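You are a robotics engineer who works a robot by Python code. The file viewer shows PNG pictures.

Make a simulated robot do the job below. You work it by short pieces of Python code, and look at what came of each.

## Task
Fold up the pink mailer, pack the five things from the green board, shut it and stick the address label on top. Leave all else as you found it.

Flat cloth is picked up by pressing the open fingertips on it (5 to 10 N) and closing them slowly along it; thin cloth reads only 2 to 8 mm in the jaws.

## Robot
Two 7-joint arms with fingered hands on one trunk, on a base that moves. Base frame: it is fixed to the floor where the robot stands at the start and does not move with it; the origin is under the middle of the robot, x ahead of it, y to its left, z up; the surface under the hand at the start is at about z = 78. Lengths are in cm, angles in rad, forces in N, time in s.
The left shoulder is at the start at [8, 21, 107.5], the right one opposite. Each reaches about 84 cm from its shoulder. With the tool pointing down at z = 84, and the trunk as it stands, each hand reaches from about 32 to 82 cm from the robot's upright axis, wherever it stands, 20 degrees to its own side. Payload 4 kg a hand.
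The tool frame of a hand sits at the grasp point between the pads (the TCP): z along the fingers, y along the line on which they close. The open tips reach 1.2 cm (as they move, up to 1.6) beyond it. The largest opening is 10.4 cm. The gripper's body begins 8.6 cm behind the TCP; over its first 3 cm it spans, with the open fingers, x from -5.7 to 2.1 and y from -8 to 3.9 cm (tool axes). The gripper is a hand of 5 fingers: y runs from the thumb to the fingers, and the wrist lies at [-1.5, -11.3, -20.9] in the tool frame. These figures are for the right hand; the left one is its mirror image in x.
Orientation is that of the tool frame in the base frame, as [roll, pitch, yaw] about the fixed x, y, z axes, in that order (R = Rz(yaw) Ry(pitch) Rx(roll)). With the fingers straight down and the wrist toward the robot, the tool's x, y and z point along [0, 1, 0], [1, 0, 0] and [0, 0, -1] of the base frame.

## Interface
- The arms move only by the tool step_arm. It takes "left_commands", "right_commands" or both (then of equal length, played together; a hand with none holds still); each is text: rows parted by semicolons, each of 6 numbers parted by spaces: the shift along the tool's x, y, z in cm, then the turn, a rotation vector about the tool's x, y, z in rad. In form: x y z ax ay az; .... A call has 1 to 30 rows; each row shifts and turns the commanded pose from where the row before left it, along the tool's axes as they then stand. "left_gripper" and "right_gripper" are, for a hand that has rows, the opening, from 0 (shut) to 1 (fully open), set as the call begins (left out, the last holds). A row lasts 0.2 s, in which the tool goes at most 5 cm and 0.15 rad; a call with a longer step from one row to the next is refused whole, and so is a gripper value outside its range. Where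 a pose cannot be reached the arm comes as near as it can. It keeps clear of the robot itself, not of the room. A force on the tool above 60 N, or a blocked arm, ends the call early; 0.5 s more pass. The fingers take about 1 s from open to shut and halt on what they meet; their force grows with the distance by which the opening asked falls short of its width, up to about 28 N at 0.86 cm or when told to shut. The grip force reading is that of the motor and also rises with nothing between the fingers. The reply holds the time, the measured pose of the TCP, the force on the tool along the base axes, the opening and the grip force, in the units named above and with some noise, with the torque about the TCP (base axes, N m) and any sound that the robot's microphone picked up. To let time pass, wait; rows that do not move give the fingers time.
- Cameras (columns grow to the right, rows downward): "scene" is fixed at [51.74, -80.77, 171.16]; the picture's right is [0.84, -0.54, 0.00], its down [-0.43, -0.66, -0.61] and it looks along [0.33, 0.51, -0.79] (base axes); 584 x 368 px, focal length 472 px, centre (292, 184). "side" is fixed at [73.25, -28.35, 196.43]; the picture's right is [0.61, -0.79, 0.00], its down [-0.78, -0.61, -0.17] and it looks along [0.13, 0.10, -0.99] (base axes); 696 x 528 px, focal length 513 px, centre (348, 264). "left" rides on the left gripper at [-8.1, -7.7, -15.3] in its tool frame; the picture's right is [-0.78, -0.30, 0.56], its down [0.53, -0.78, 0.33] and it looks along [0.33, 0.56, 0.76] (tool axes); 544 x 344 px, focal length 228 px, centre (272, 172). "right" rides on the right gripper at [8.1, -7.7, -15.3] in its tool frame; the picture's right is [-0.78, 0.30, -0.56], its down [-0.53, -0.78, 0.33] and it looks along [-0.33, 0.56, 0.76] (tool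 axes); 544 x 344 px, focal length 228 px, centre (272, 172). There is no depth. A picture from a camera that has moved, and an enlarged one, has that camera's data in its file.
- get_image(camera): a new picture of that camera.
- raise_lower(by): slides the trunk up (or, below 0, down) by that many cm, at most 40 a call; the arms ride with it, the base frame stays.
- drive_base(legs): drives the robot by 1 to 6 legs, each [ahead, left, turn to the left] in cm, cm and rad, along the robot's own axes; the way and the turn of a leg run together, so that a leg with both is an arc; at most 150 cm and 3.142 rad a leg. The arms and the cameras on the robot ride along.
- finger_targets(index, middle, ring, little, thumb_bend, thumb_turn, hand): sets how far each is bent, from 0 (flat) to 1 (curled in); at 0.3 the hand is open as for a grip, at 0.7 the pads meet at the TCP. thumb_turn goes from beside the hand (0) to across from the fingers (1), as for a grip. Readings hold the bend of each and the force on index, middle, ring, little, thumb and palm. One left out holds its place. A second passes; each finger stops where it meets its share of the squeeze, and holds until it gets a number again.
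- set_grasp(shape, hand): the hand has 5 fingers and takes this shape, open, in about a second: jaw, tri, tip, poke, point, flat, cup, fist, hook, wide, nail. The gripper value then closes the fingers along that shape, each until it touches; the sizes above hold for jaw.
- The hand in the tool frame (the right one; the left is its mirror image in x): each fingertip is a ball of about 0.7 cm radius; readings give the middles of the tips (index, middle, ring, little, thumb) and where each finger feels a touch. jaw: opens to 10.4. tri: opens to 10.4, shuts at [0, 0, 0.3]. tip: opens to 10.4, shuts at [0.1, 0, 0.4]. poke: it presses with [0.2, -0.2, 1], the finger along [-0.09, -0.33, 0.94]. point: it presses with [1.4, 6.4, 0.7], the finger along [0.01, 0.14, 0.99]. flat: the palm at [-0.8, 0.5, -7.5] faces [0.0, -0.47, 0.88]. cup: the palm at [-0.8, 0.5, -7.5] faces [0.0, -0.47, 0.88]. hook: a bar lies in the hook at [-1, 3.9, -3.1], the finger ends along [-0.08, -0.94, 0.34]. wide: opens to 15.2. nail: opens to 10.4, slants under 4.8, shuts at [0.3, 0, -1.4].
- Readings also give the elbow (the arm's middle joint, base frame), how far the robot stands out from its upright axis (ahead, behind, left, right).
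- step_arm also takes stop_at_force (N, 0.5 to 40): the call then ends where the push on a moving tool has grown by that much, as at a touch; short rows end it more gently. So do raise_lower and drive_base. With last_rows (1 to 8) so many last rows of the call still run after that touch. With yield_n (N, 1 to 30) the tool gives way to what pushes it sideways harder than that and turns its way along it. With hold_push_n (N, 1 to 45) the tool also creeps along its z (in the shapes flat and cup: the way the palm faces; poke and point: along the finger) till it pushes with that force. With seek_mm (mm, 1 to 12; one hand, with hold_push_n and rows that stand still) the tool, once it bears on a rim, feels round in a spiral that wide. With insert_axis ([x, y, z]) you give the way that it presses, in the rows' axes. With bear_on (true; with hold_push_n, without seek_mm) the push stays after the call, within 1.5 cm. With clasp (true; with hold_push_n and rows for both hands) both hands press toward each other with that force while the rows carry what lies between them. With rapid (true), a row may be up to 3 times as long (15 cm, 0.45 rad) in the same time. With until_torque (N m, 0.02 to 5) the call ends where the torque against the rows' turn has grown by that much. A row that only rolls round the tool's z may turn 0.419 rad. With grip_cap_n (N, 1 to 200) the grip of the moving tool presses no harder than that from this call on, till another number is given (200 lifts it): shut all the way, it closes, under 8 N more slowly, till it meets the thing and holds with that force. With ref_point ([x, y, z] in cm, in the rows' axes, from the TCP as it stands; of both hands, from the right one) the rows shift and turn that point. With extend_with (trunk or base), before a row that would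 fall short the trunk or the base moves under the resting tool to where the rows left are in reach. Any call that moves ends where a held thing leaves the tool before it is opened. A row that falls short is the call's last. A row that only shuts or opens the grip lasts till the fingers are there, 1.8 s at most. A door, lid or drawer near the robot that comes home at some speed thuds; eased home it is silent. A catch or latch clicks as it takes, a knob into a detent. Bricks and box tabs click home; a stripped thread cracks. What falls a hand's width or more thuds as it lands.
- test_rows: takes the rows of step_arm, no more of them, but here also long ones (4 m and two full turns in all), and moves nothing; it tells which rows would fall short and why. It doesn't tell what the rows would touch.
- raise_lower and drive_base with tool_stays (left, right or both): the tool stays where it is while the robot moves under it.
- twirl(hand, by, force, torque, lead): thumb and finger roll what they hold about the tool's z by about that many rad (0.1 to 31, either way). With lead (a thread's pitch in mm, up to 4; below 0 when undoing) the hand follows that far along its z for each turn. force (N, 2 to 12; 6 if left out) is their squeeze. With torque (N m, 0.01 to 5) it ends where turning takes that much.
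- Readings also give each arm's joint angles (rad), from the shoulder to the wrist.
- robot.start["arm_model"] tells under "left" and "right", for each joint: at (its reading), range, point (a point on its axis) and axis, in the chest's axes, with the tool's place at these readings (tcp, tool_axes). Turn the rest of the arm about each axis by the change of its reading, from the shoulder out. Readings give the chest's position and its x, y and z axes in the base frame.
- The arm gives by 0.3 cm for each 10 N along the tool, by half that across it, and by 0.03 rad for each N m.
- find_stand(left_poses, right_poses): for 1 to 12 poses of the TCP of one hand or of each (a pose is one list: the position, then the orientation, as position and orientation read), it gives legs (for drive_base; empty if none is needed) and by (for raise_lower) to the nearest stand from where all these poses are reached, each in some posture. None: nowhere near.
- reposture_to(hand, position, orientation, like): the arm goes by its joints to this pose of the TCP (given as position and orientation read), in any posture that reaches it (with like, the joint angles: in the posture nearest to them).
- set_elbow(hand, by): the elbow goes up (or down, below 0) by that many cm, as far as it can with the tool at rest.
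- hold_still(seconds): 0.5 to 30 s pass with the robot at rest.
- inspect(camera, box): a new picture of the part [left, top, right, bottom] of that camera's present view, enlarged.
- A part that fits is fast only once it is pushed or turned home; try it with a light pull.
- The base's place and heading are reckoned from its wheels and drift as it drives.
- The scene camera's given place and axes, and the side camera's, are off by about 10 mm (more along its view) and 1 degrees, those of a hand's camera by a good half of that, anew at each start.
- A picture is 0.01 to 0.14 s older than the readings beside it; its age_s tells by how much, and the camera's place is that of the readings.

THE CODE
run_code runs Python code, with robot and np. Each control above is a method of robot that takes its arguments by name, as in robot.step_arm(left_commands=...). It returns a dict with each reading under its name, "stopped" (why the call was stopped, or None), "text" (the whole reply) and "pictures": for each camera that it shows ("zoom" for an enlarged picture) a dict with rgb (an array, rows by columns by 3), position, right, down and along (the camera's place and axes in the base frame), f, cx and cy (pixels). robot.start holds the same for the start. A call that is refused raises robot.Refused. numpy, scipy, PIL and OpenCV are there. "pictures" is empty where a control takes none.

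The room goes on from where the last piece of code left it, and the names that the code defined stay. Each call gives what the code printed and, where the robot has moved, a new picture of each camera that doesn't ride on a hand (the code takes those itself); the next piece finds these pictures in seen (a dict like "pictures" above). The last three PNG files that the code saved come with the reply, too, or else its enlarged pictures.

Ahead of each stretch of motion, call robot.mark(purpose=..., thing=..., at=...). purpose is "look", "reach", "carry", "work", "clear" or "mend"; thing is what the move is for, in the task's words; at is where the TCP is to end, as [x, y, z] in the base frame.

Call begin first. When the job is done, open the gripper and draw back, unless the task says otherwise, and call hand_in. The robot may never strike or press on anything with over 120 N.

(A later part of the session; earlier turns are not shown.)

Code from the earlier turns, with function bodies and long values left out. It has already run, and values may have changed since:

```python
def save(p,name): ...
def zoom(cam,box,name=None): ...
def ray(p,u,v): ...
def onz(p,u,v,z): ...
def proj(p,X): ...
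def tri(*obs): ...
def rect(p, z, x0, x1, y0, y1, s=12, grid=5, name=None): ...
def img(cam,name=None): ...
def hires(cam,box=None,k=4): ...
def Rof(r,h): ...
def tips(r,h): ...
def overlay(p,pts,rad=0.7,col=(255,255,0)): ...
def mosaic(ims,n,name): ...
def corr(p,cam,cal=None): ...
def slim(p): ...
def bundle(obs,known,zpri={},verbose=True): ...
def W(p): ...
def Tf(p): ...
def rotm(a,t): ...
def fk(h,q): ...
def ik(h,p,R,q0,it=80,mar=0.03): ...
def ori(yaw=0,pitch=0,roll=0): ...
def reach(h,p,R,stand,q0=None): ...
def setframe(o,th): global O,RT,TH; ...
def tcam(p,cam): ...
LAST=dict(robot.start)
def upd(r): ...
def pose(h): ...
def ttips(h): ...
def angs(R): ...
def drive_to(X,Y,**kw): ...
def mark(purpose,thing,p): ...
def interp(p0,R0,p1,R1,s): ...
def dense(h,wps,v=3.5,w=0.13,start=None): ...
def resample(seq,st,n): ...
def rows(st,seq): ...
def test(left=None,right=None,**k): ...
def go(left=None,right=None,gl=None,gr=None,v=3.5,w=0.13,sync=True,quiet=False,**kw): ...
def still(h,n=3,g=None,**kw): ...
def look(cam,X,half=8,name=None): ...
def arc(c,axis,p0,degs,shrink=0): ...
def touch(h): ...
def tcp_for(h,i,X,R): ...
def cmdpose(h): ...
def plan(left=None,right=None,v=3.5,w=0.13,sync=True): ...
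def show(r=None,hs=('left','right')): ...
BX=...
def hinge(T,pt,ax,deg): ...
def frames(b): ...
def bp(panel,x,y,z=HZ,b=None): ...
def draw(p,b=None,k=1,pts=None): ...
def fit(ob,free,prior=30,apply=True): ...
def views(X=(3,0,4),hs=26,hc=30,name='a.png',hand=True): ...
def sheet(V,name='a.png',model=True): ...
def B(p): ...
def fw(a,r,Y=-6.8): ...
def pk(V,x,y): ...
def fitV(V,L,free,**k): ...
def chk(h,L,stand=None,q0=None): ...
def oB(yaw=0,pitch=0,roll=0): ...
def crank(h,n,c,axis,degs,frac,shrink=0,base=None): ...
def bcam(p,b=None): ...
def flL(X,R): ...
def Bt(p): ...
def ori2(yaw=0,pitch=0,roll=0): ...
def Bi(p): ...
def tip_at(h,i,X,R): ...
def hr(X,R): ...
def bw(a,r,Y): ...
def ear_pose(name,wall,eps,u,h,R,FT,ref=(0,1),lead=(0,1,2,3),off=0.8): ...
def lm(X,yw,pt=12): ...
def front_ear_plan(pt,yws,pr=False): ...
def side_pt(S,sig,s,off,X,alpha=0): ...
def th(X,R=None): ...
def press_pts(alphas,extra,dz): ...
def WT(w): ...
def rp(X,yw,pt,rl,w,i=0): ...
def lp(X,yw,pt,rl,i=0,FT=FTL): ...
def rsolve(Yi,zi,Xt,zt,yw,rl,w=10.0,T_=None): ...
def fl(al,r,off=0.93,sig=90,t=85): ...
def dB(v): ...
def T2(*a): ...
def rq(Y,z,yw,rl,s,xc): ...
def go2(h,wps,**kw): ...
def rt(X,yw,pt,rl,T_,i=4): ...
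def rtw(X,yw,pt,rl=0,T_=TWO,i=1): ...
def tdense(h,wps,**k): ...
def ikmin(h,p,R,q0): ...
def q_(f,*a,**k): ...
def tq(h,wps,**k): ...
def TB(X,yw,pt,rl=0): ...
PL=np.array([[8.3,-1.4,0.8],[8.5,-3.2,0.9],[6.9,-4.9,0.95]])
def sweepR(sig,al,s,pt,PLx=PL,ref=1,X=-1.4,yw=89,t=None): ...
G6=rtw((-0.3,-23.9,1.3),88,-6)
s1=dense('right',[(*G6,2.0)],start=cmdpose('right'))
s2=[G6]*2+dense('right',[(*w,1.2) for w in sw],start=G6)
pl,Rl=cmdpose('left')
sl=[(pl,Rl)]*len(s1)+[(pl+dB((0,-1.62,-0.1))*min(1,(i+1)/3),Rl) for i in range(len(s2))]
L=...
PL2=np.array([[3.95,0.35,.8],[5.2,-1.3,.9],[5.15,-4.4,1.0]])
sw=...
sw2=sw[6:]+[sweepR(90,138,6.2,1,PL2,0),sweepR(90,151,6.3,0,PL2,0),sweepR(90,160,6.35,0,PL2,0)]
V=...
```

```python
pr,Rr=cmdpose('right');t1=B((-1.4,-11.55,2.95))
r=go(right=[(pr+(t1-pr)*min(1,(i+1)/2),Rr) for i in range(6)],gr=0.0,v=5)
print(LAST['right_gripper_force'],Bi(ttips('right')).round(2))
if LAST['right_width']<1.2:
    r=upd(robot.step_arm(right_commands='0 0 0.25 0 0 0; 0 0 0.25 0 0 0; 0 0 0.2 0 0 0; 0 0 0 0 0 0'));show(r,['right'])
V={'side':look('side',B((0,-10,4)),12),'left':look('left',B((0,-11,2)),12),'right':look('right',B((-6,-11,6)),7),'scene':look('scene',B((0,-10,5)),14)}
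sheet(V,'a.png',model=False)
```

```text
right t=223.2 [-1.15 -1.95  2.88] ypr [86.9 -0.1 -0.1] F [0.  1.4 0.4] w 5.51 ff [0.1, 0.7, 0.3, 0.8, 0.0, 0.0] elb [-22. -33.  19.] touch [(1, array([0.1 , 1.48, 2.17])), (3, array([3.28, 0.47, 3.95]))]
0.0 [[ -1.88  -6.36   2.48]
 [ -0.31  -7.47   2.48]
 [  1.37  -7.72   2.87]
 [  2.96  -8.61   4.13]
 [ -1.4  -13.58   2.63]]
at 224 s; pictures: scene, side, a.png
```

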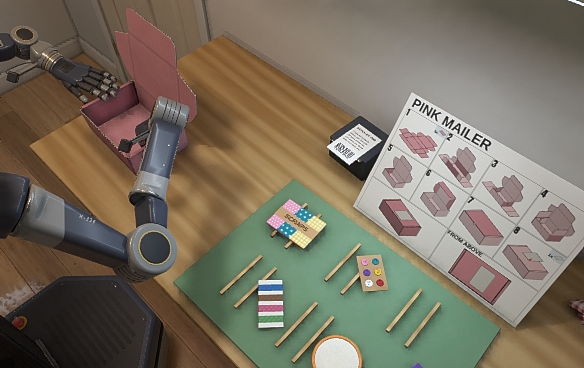

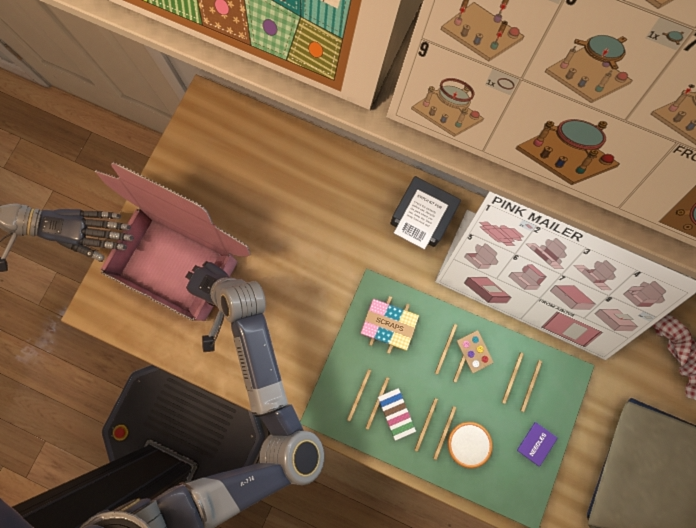

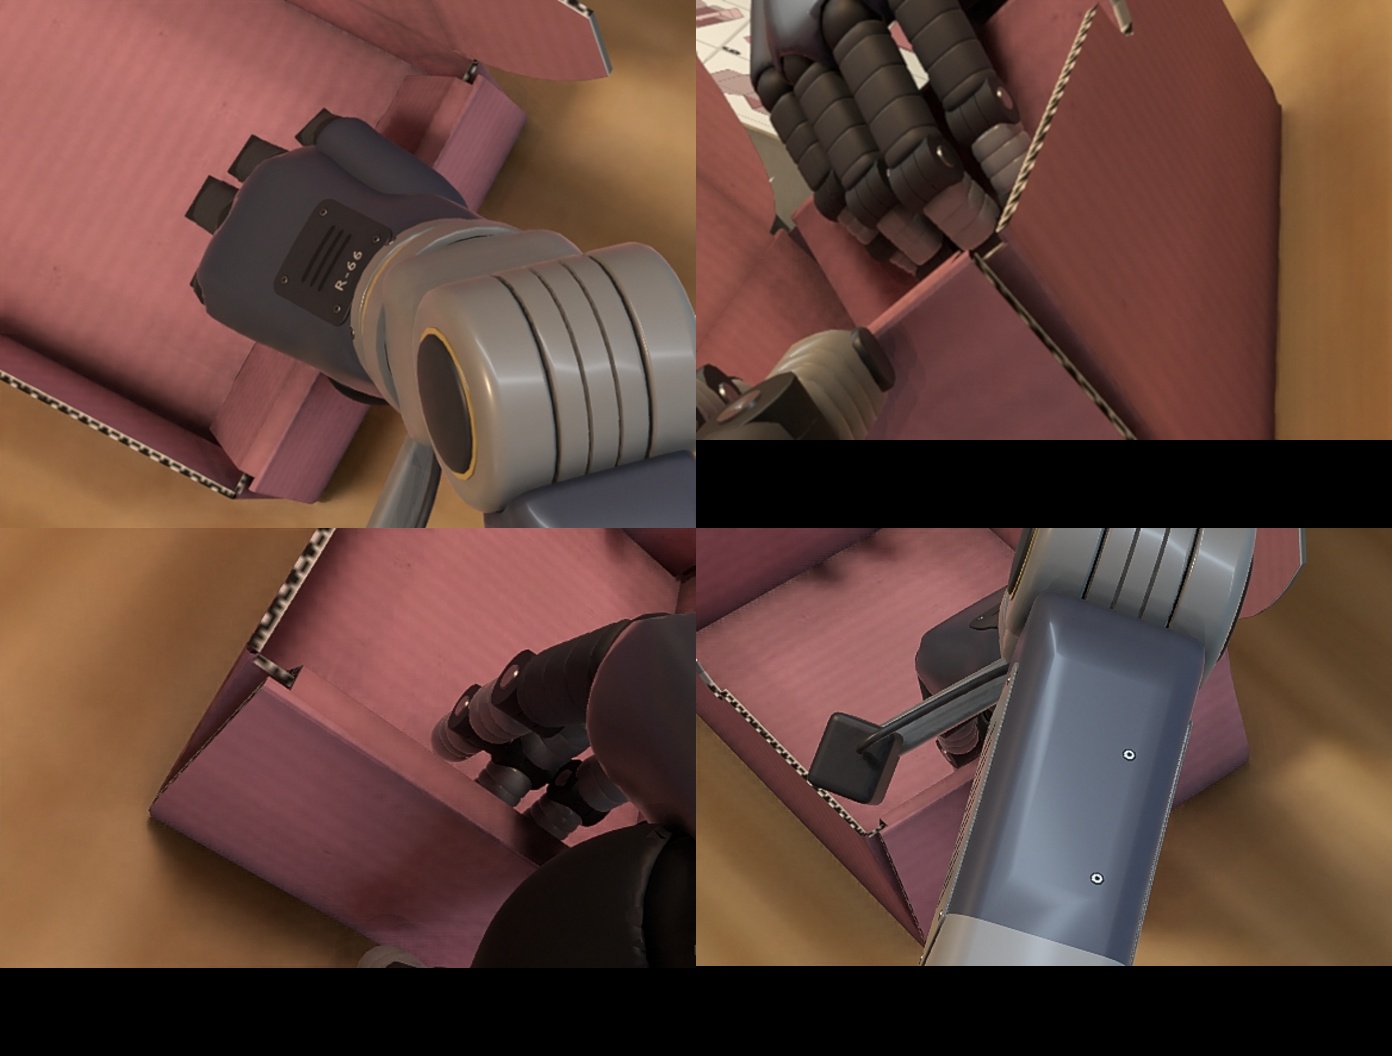

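```python
r=still('right',4)
print(LAST['right_gripper_force'],LAST['right_bend'],Bi(ttips('right')).round(2))
V={'side':look('side',B((0,-10,4)),12),'left':look('left',B((0,-11,2)),12),'right':look('right',B((-4,-11,4)),10),'scene':look('scene',B((0,-10,5)),14)}
sheet(V,'a.png',model=False)
```

```text
right t=226.1 [-1.13 -1.95  2.86] ypr [86.9 -0.1 -0. ] F [0.4 1.4 1.3] w 5.56 ff [0.1, 1.5, 0.0, 0.1, 0.0, 0.0] elb [-22. -33.  19.] touch [(1, array([0.2 , 1.51, 2.14]))]
5.1 [0.36, 0.44, 0.44, 0.43, 0.63, 1.0] [[ -1.92  -6.8    2.23]
 [ -0.24  -7.68   2.5 ]
 [  1.39  -7.6    2.83]
 [  2.99  -7.24   4.16]
 [ -1.41 -12.78   2.74]]
at 226 s; pictures: scene, side, a.png
```

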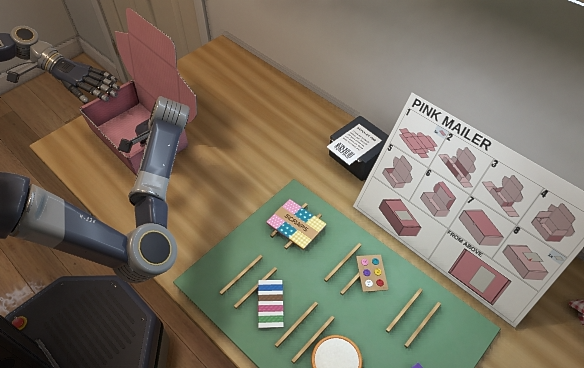

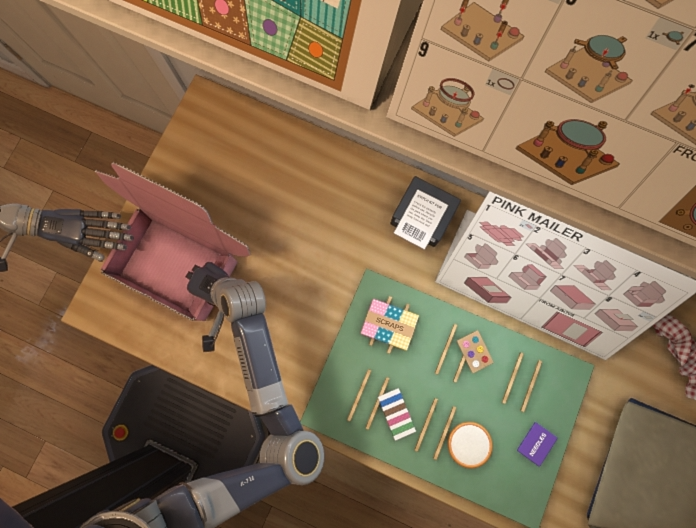

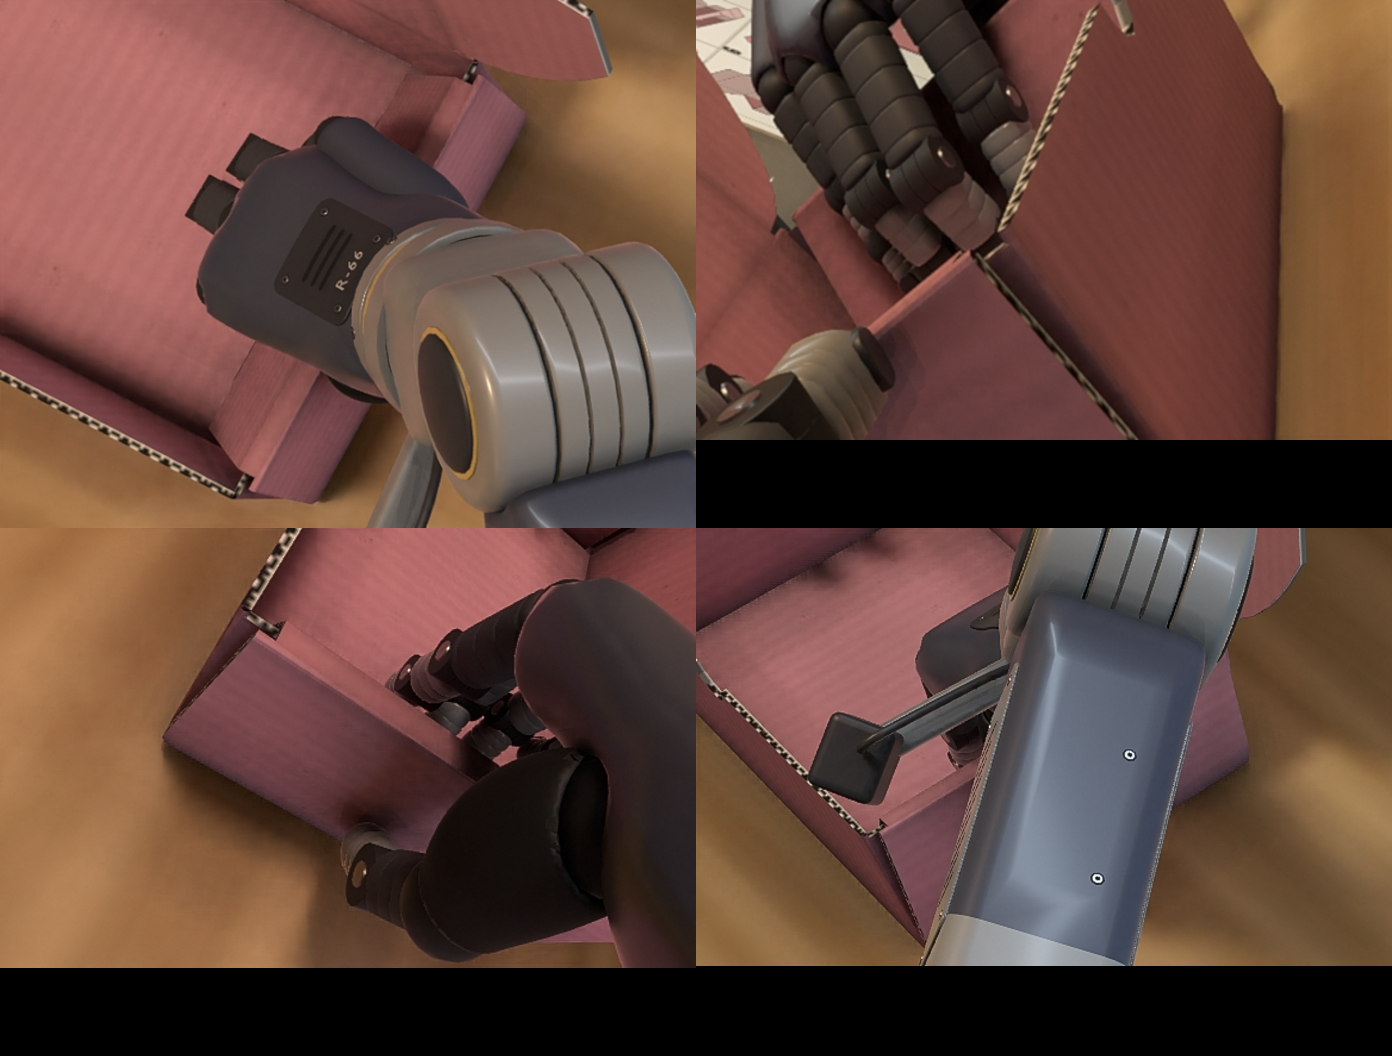

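```python
r=upd(robot.step_arm(right_commands='0 0.3 0.2 0 0 0; 0 0 0 0 0 0; 0 0 0 0 0 0; 0 0 0 0 0 0; 0 0 0 0 0 0; 0 0 0 0 0 0',right_gripper=0.0));show(r,['right'])
print(LAST['right_gripper_force'],LAST['right_bend'],Bi(ttips('right')).round(2))
V={'side':look('side',B((0,-10,4)),12),'left':look('left',B((0,-11,2)),12),'right':look('right',B((-4,-11,4)),10),'scene':look('scene',B((0,-10,5)),14)}
sheet(V,'a.png',model=False)
```

```text
right t=227.8 [-1.09 -1.84  2.63] ypr [86.8 -0.3 -0.1] F [-0.9 -5.4 -0.9] w 5.09 ff [0.0, 1.6, 0.0, 0.0, 7.4, 0.1] elb [-22. -33.  19.] touch [(1, array([0.18, 1.35, 1.94])), (4, array([-1.21, -2.18,  2.56]))]
15.9 [0.41, 0.47, 0.45, 0.44, 0.65, 1.0] [[ -1.84  -7.16   2.02]
 [ -0.16  -7.66   2.18]
 [  1.53  -7.51   2.63]
 [  3.1   -7.2    3.94]
 [ -1.32 -12.52   2.5 ]]
at 228 s; pictures: scene, side, a.png
```

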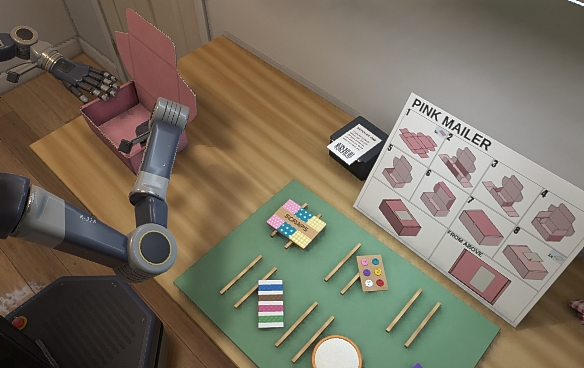

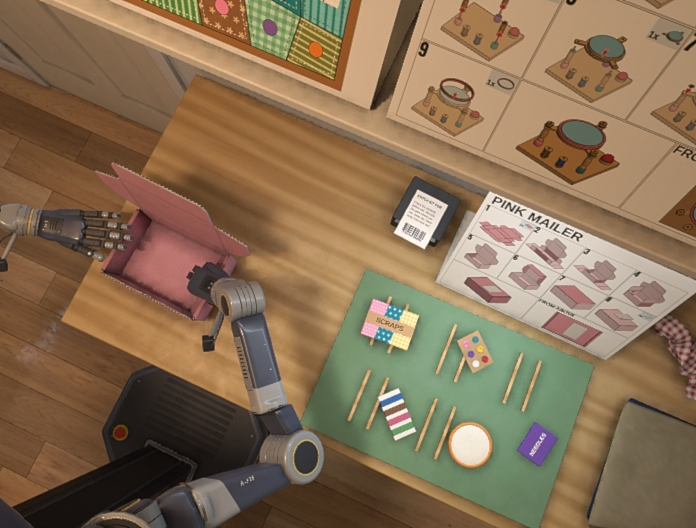

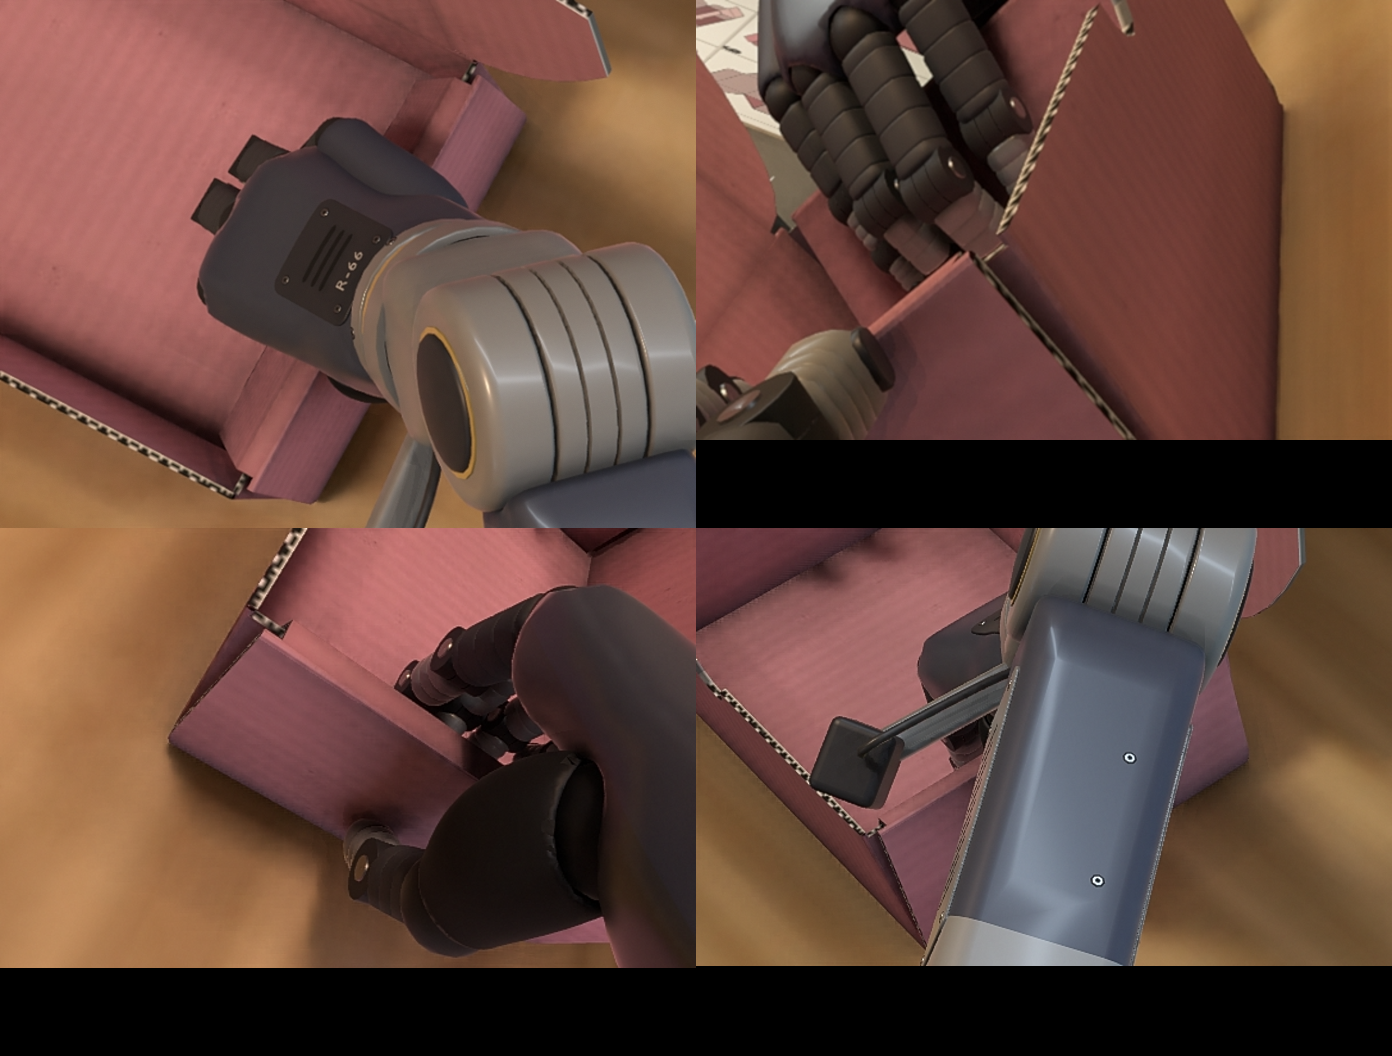

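```python
r=upd(robot.hold_still(seconds=1.5));show(r,['right'])
print(LAST['right_gripper_force'],LAST['right_bend'],Bi(ttips('right')).round(2))
```

```text
right t=229.4 [-1.08 -2.22  2.6 ] ypr [86.8 -0.5  0.1] F [ -2.7 -10.5   0.4] w 3.98 ff [3.2, 4.5, 0.1, 0.0, 19.2, 0.0] elb [-22. -33.  19.] touch [(0, array([-1.37,  0.72,  1.79])), (1, array([0.13, 0.54, 2.08])), (4, array([-1.18, -2.15,  2.7 ]))]
28.3 [0.48, 0.5, 0.48, 0.45, 0.65, 1.0] [[ -1.93  -8.41   1.99]
 [ -0.14  -8.57   2.25]
 [  1.44  -8.23   2.65]
 [  2.97  -7.77   3.81]
 [ -1.42 -12.27   2.55]]
at 229 s; pictures: scene, side
```

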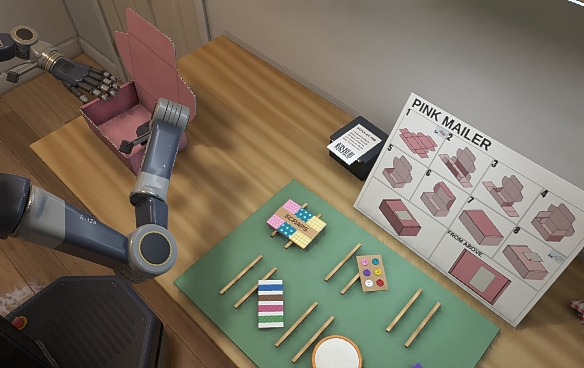

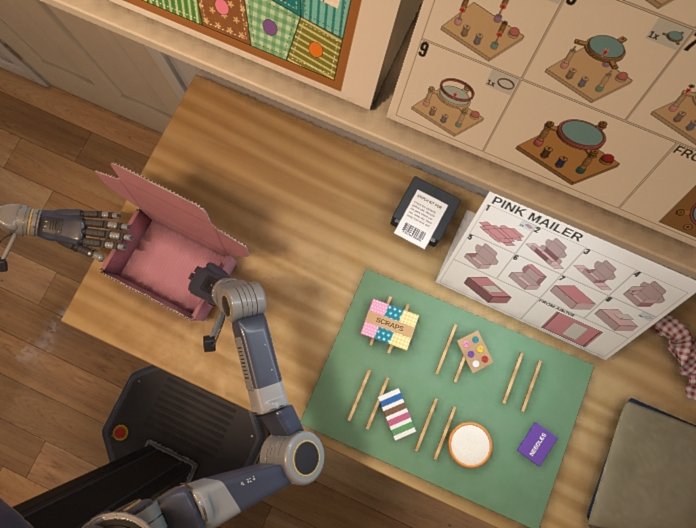

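```python
r=upd(robot.step_arm(right_commands='0 -0.2 -0.05 0 0 0; 0 -0.2 -0.05 0 0 0; '+'; '.join(['0 0 0 0 0 0']*7)));show(r,['right'])
print(LAST['right_gripper_force'],LAST['right_bend'],Bi(ttips('right')).round(2))
```

```text
right t=231.7 [-1.26 -2.64  2.58] ypr [86.9 -0.6  0.1] F [ -3.6 -14.8   2.5] w 0.84 ff [3.8, 7.5, 1.2, 0.1, 27.8, 0.1] elb [-23. -33.  19.] touch [(0, array([-1.81, -0.89,  2.29])), (1, array([-0.13, -0.89,  2.14])), (2, array([ 1.47, -0.96,  2.57])), (4, array([-1.37, -1.7 ,  2.34]))]
27.9 [0.58, 0.58, 0.58, 0.45, 0.7, 1.0] [[ -2.04 -10.01   2.3 ]
 [ -0.34 -10.06   2.18]
 [  1.33 -10.03   2.54]
 [  2.8   -8.19   3.78]
 [ -1.58 -11.86   2.44]]
at 232 s; pictures: scene, side
```

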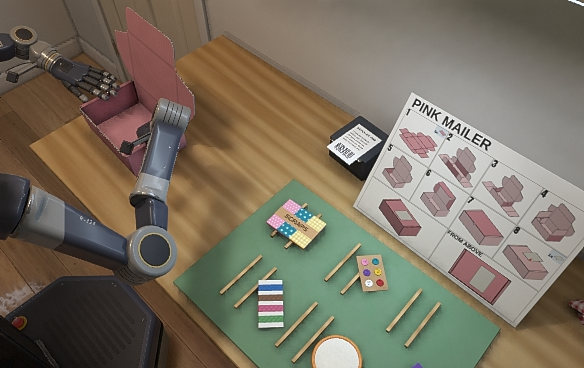

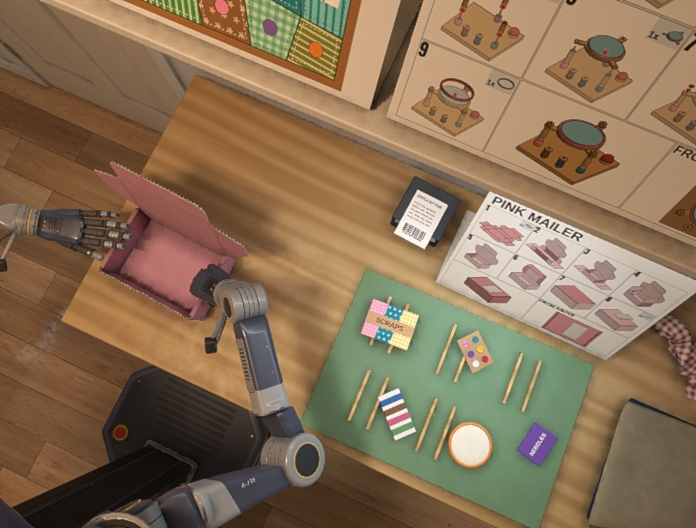

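```python
r=upd(robot.step_arm(right_commands='0 -0.15 0.2 0 0 0; 0 -0.15 0.2 0 0 0; 0 0 0.25 0 0 0; 0 0 0.25 0 0 0; 0 0 0.2 0 0 0; 0 0 0 0 0 0; 0 0 0 0 0 0',stop_at_force=30));show(r)
print(LAST['right_gripper_force'],LAST['right_bend'],Bi(ttips('right')).round(2))
V={'side':look('side',B((0,-10,4)),12),'left':look('left',B((0,-11,2)),12),'right':look('right',B((-4,-11,4)),10),'scene':look('scene',B((0,-10,5)),14)}
sheet(V,'a.png',model=False)
```

```text
left t=233.6 [-0.75 27.57  1.55] ypr [-73.9  25.9   3.8] F [ 2.4  4.1 25.3] w 0.0 ff [4.7, 0.1, 20.3, 0.0, 0.0, 0.0] elb [-35.  49.  22.] touch [(0, array([-0.42, 21.39,  7.97])), (2, array([ 4.42, 21.06,  8.04]))]
right t=233.6 [-1.36 -2.74  2.53] ypr [87.1  0.4 -0.4] F [ -3.1 -12.4  22.6] w 1.0 ff [6.4, 9.7, 3.4, 0.0, 31.8, 0.0] elb [-23. -33.  19.] touch [(0, array([-1.73, -0.84,  2.28])), (1, array([-0.21, -0.88,  2.13])), (2, array([ 1.35, -0.97,  2.57])), (4, array([-1.41, -1.79,  2.35]))]
27.6 [0.58, 0.58, 0.58, 0.45, 0.7, 1.0] [[ -2.05  -9.99   2.3 ]
 [ -0.41 -10.18   2.13]
 [  1.15 -10.     2.64]
 [  2.69  -8.3    3.84]
 [ -1.71 -11.86   2.44]]
at 234 s; pictures: scene, side, a.png
```

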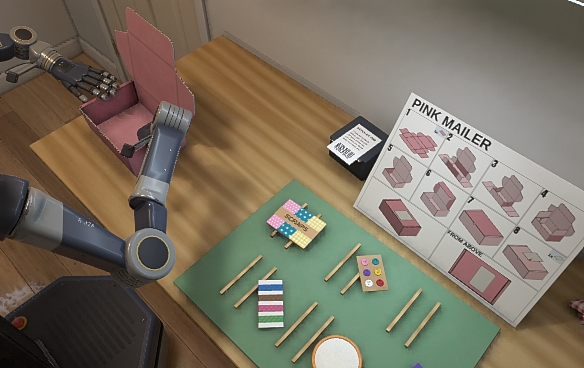

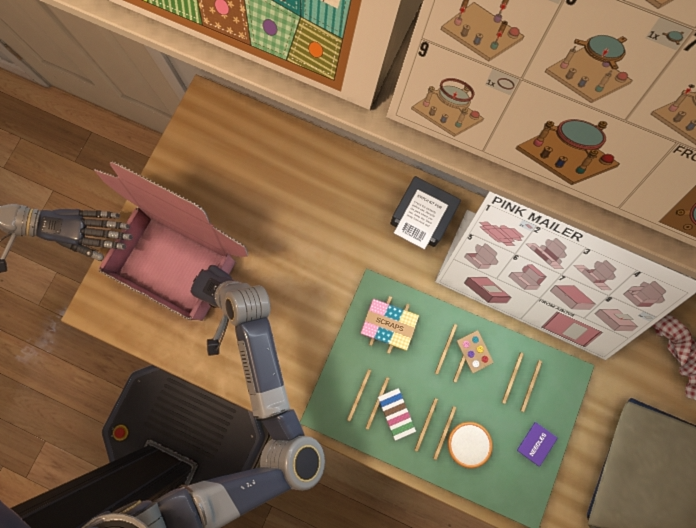

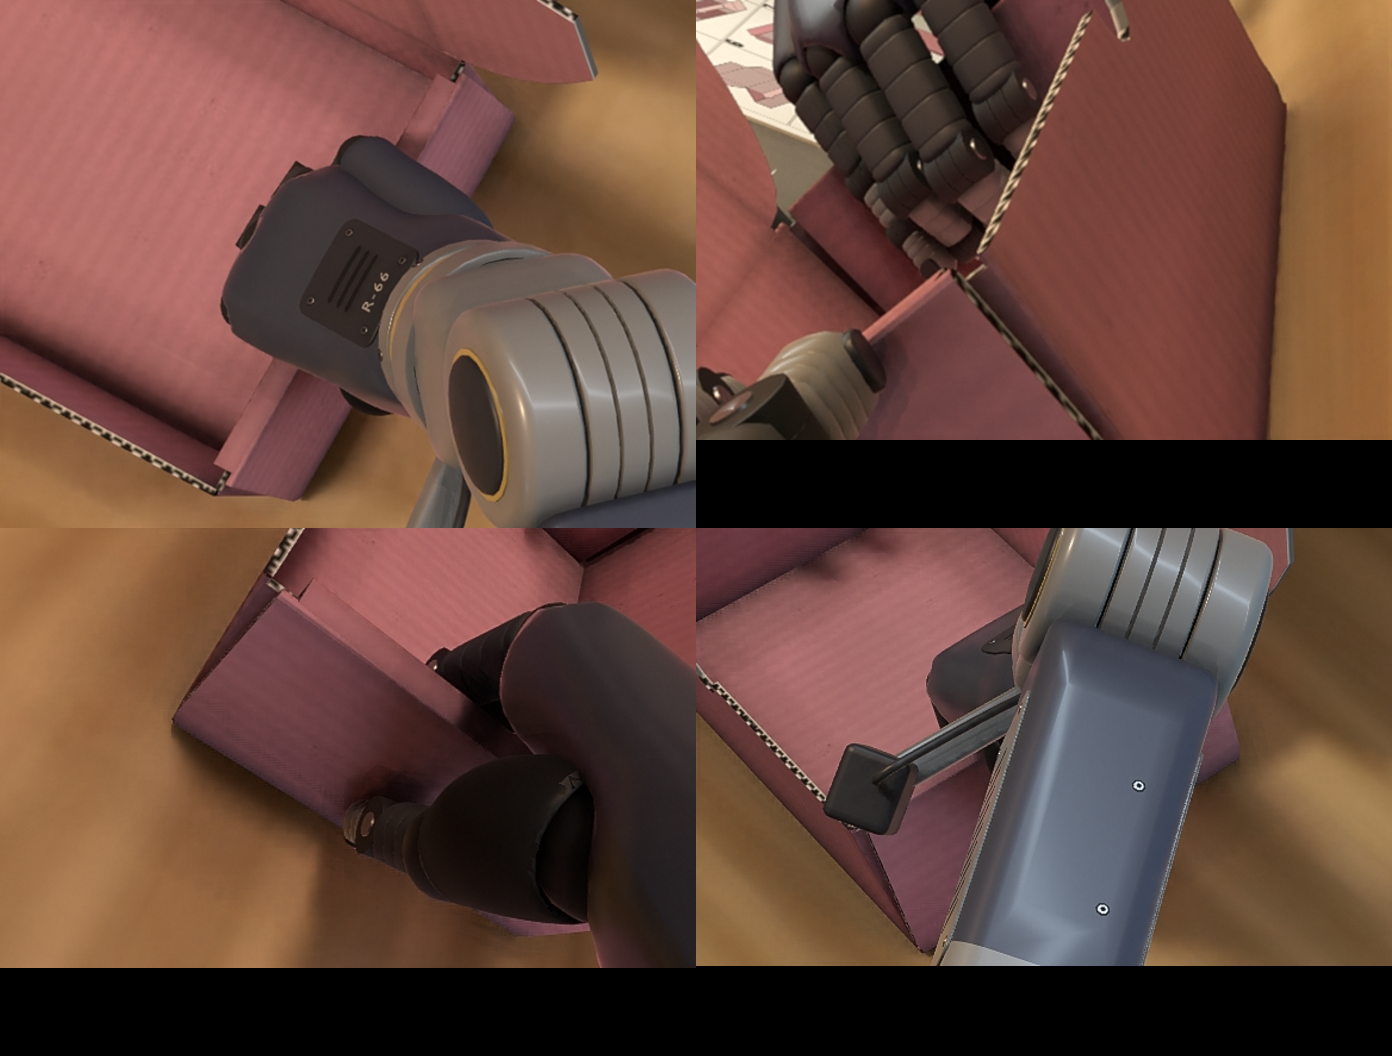

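```python
r=upd(robot.step_arm(right_commands='0 0 -0.2 0 0 0; 0 0 -0.2 0 0 0; 0 0 0 0 0 0; 0 0 0 0 0 0',grip_cap_n=5));show(r,['right'])
print(LAST['right_gripper_force'],Bi(ttips('right')).round(2))
V={'side':look('side',B((0,-10,4)),12),'left':look('left',B((2,-11,2)),8),'right':look('right',B((-6,-11,7)),5),'scene':look('scene',B((0,-10,5)),14)}
sheet(V,'a.png',model=False)
```

```text
> heard: click, click
right t=234.9 [-1.16 -2.49  2.3 ] ypr [86.9 -0.2  0.1] F [-1.2 -6.2  3.9] w 1.19 ff [0.0, 1.1, 0.0, 0.1, 6.3, 0.0] elb [-22. -33.  19.] touch [(1, array([-0.02, -0.94,  1.94])), (4, array([-1.22, -1.78,  2.01]))]
5.4 [[ -1.94  -8.95   1.87]
 [ -0.29  -9.99   1.87]
 [  1.34  -9.75   2.36]
 [  2.91  -8.25   3.36]
 [ -1.48 -12.04   2.  ]]
at 235 s; pictures: scene, side, a.png
```

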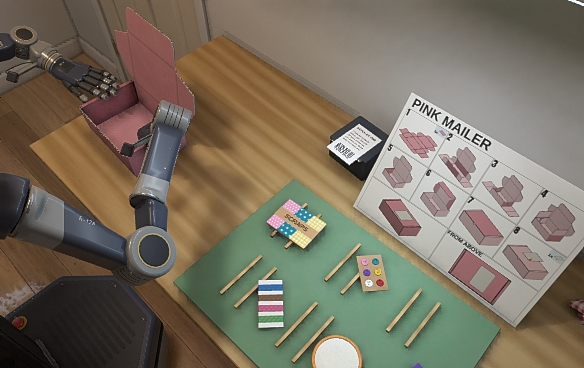

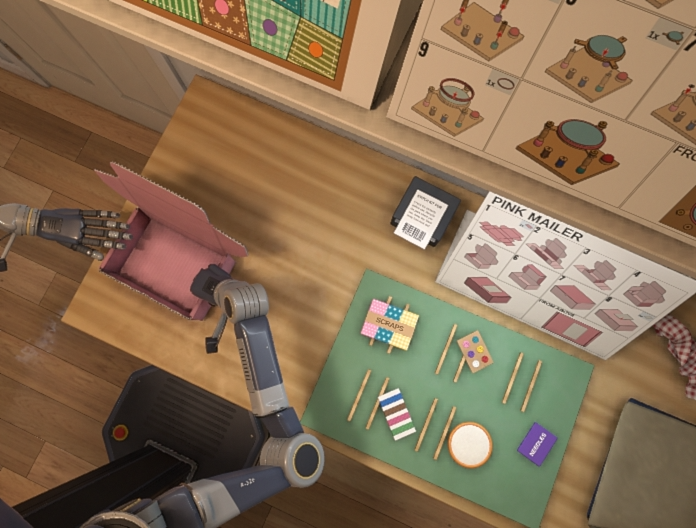

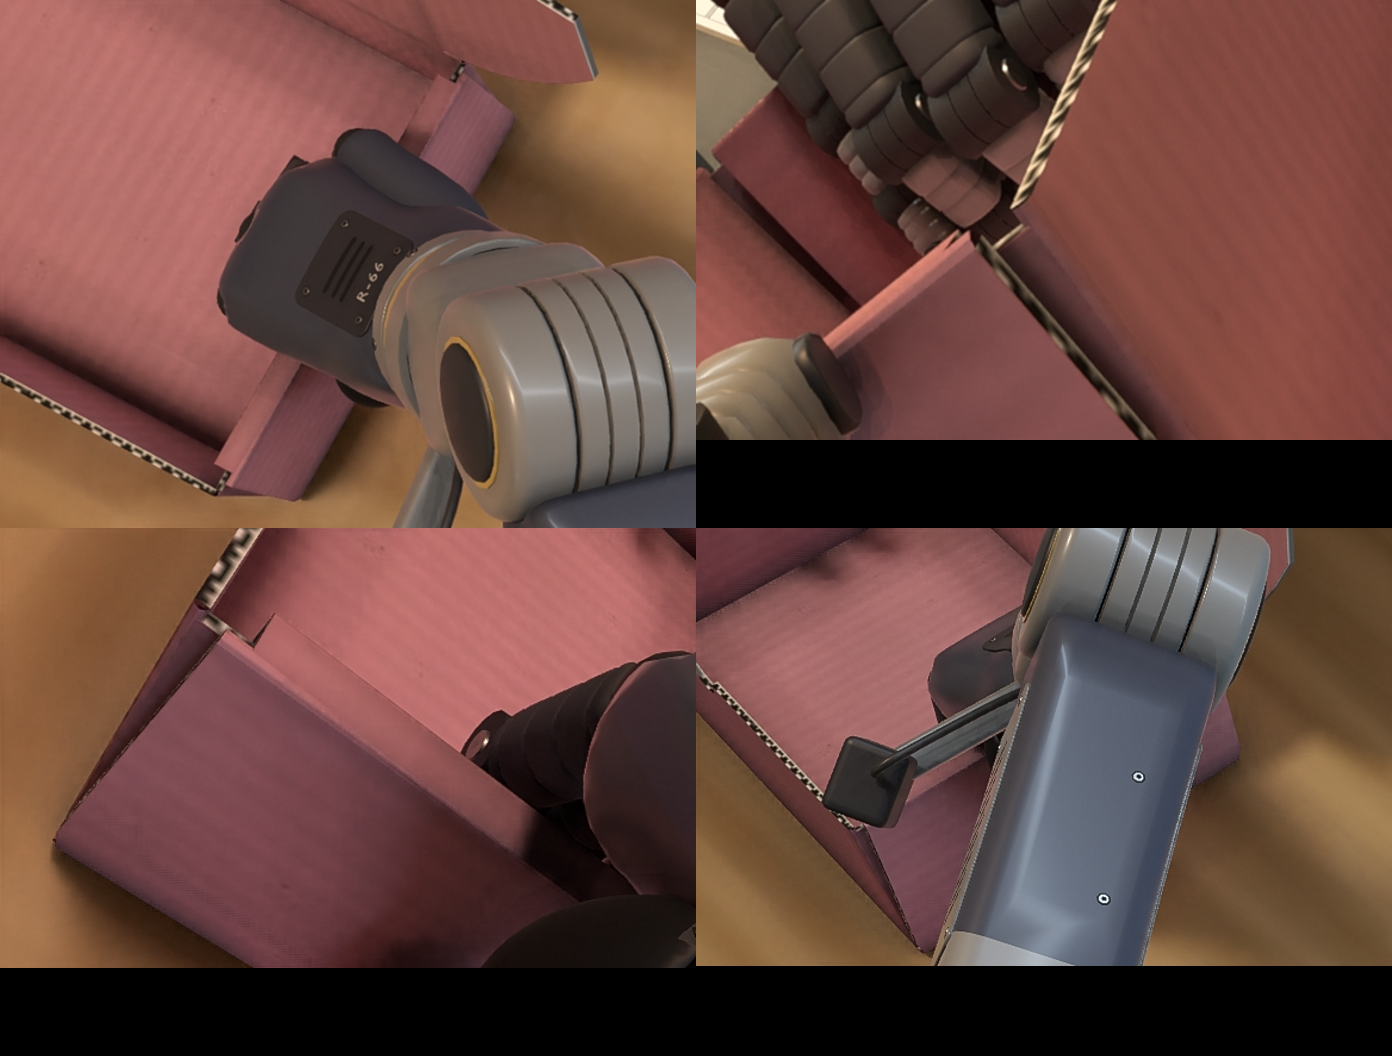

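```python
BX.update(tR=90,uR=90,y=10.2)
IT={'scraps':(9,-41,1),'button':(11.5,-61.5,1),'floss':(-8.5,-50.5,1),'hoop':(-7.8,-68,1),'needles':(-1.5,-81.5,1)}
PS={k:look('side',v,9) for k,v in IT.items()};PC={k:look('scene',v,10) for k,v in IT.items()}
def two(k): return {'side':PS[k],'scene':PC[k]}
Va={'a':PS['scraps'],'b':PC['scraps'],'c':PS['button'],'d':PC['button']};sheet(Va,'a.png',model=False)
Vb={'a':PS['floss'],'b':PC['floss'],'c':PS['hoop'],'d':PC['hoop']};sheet(Vb,'b.png',model=False)
Vc={'a':PS['needles'],'b':PC['needles'],'c':look('side',(33,-38,7),10),'d':look('scene',(33,-38,6),11)};sheet(Vc,'c.png',model=False)
print([ (k,PC[k]['rgb'].shape,PS[k]['rgb'].shape) for k in IT])
```

```text
[('scraps', (368, 584, 3), (528, 696, 3)), ('button', (368, 584, 3), (528, 696, 3)), ('floss', (368, 584, 3), (528, 696, 3)), ('hoop', (368, 584, 3), (528, 696, 3)), ('needles', (368, 584, 3), (528, 696, 3))]
at 235 s; pictures: a.png, b.png, c.png
```

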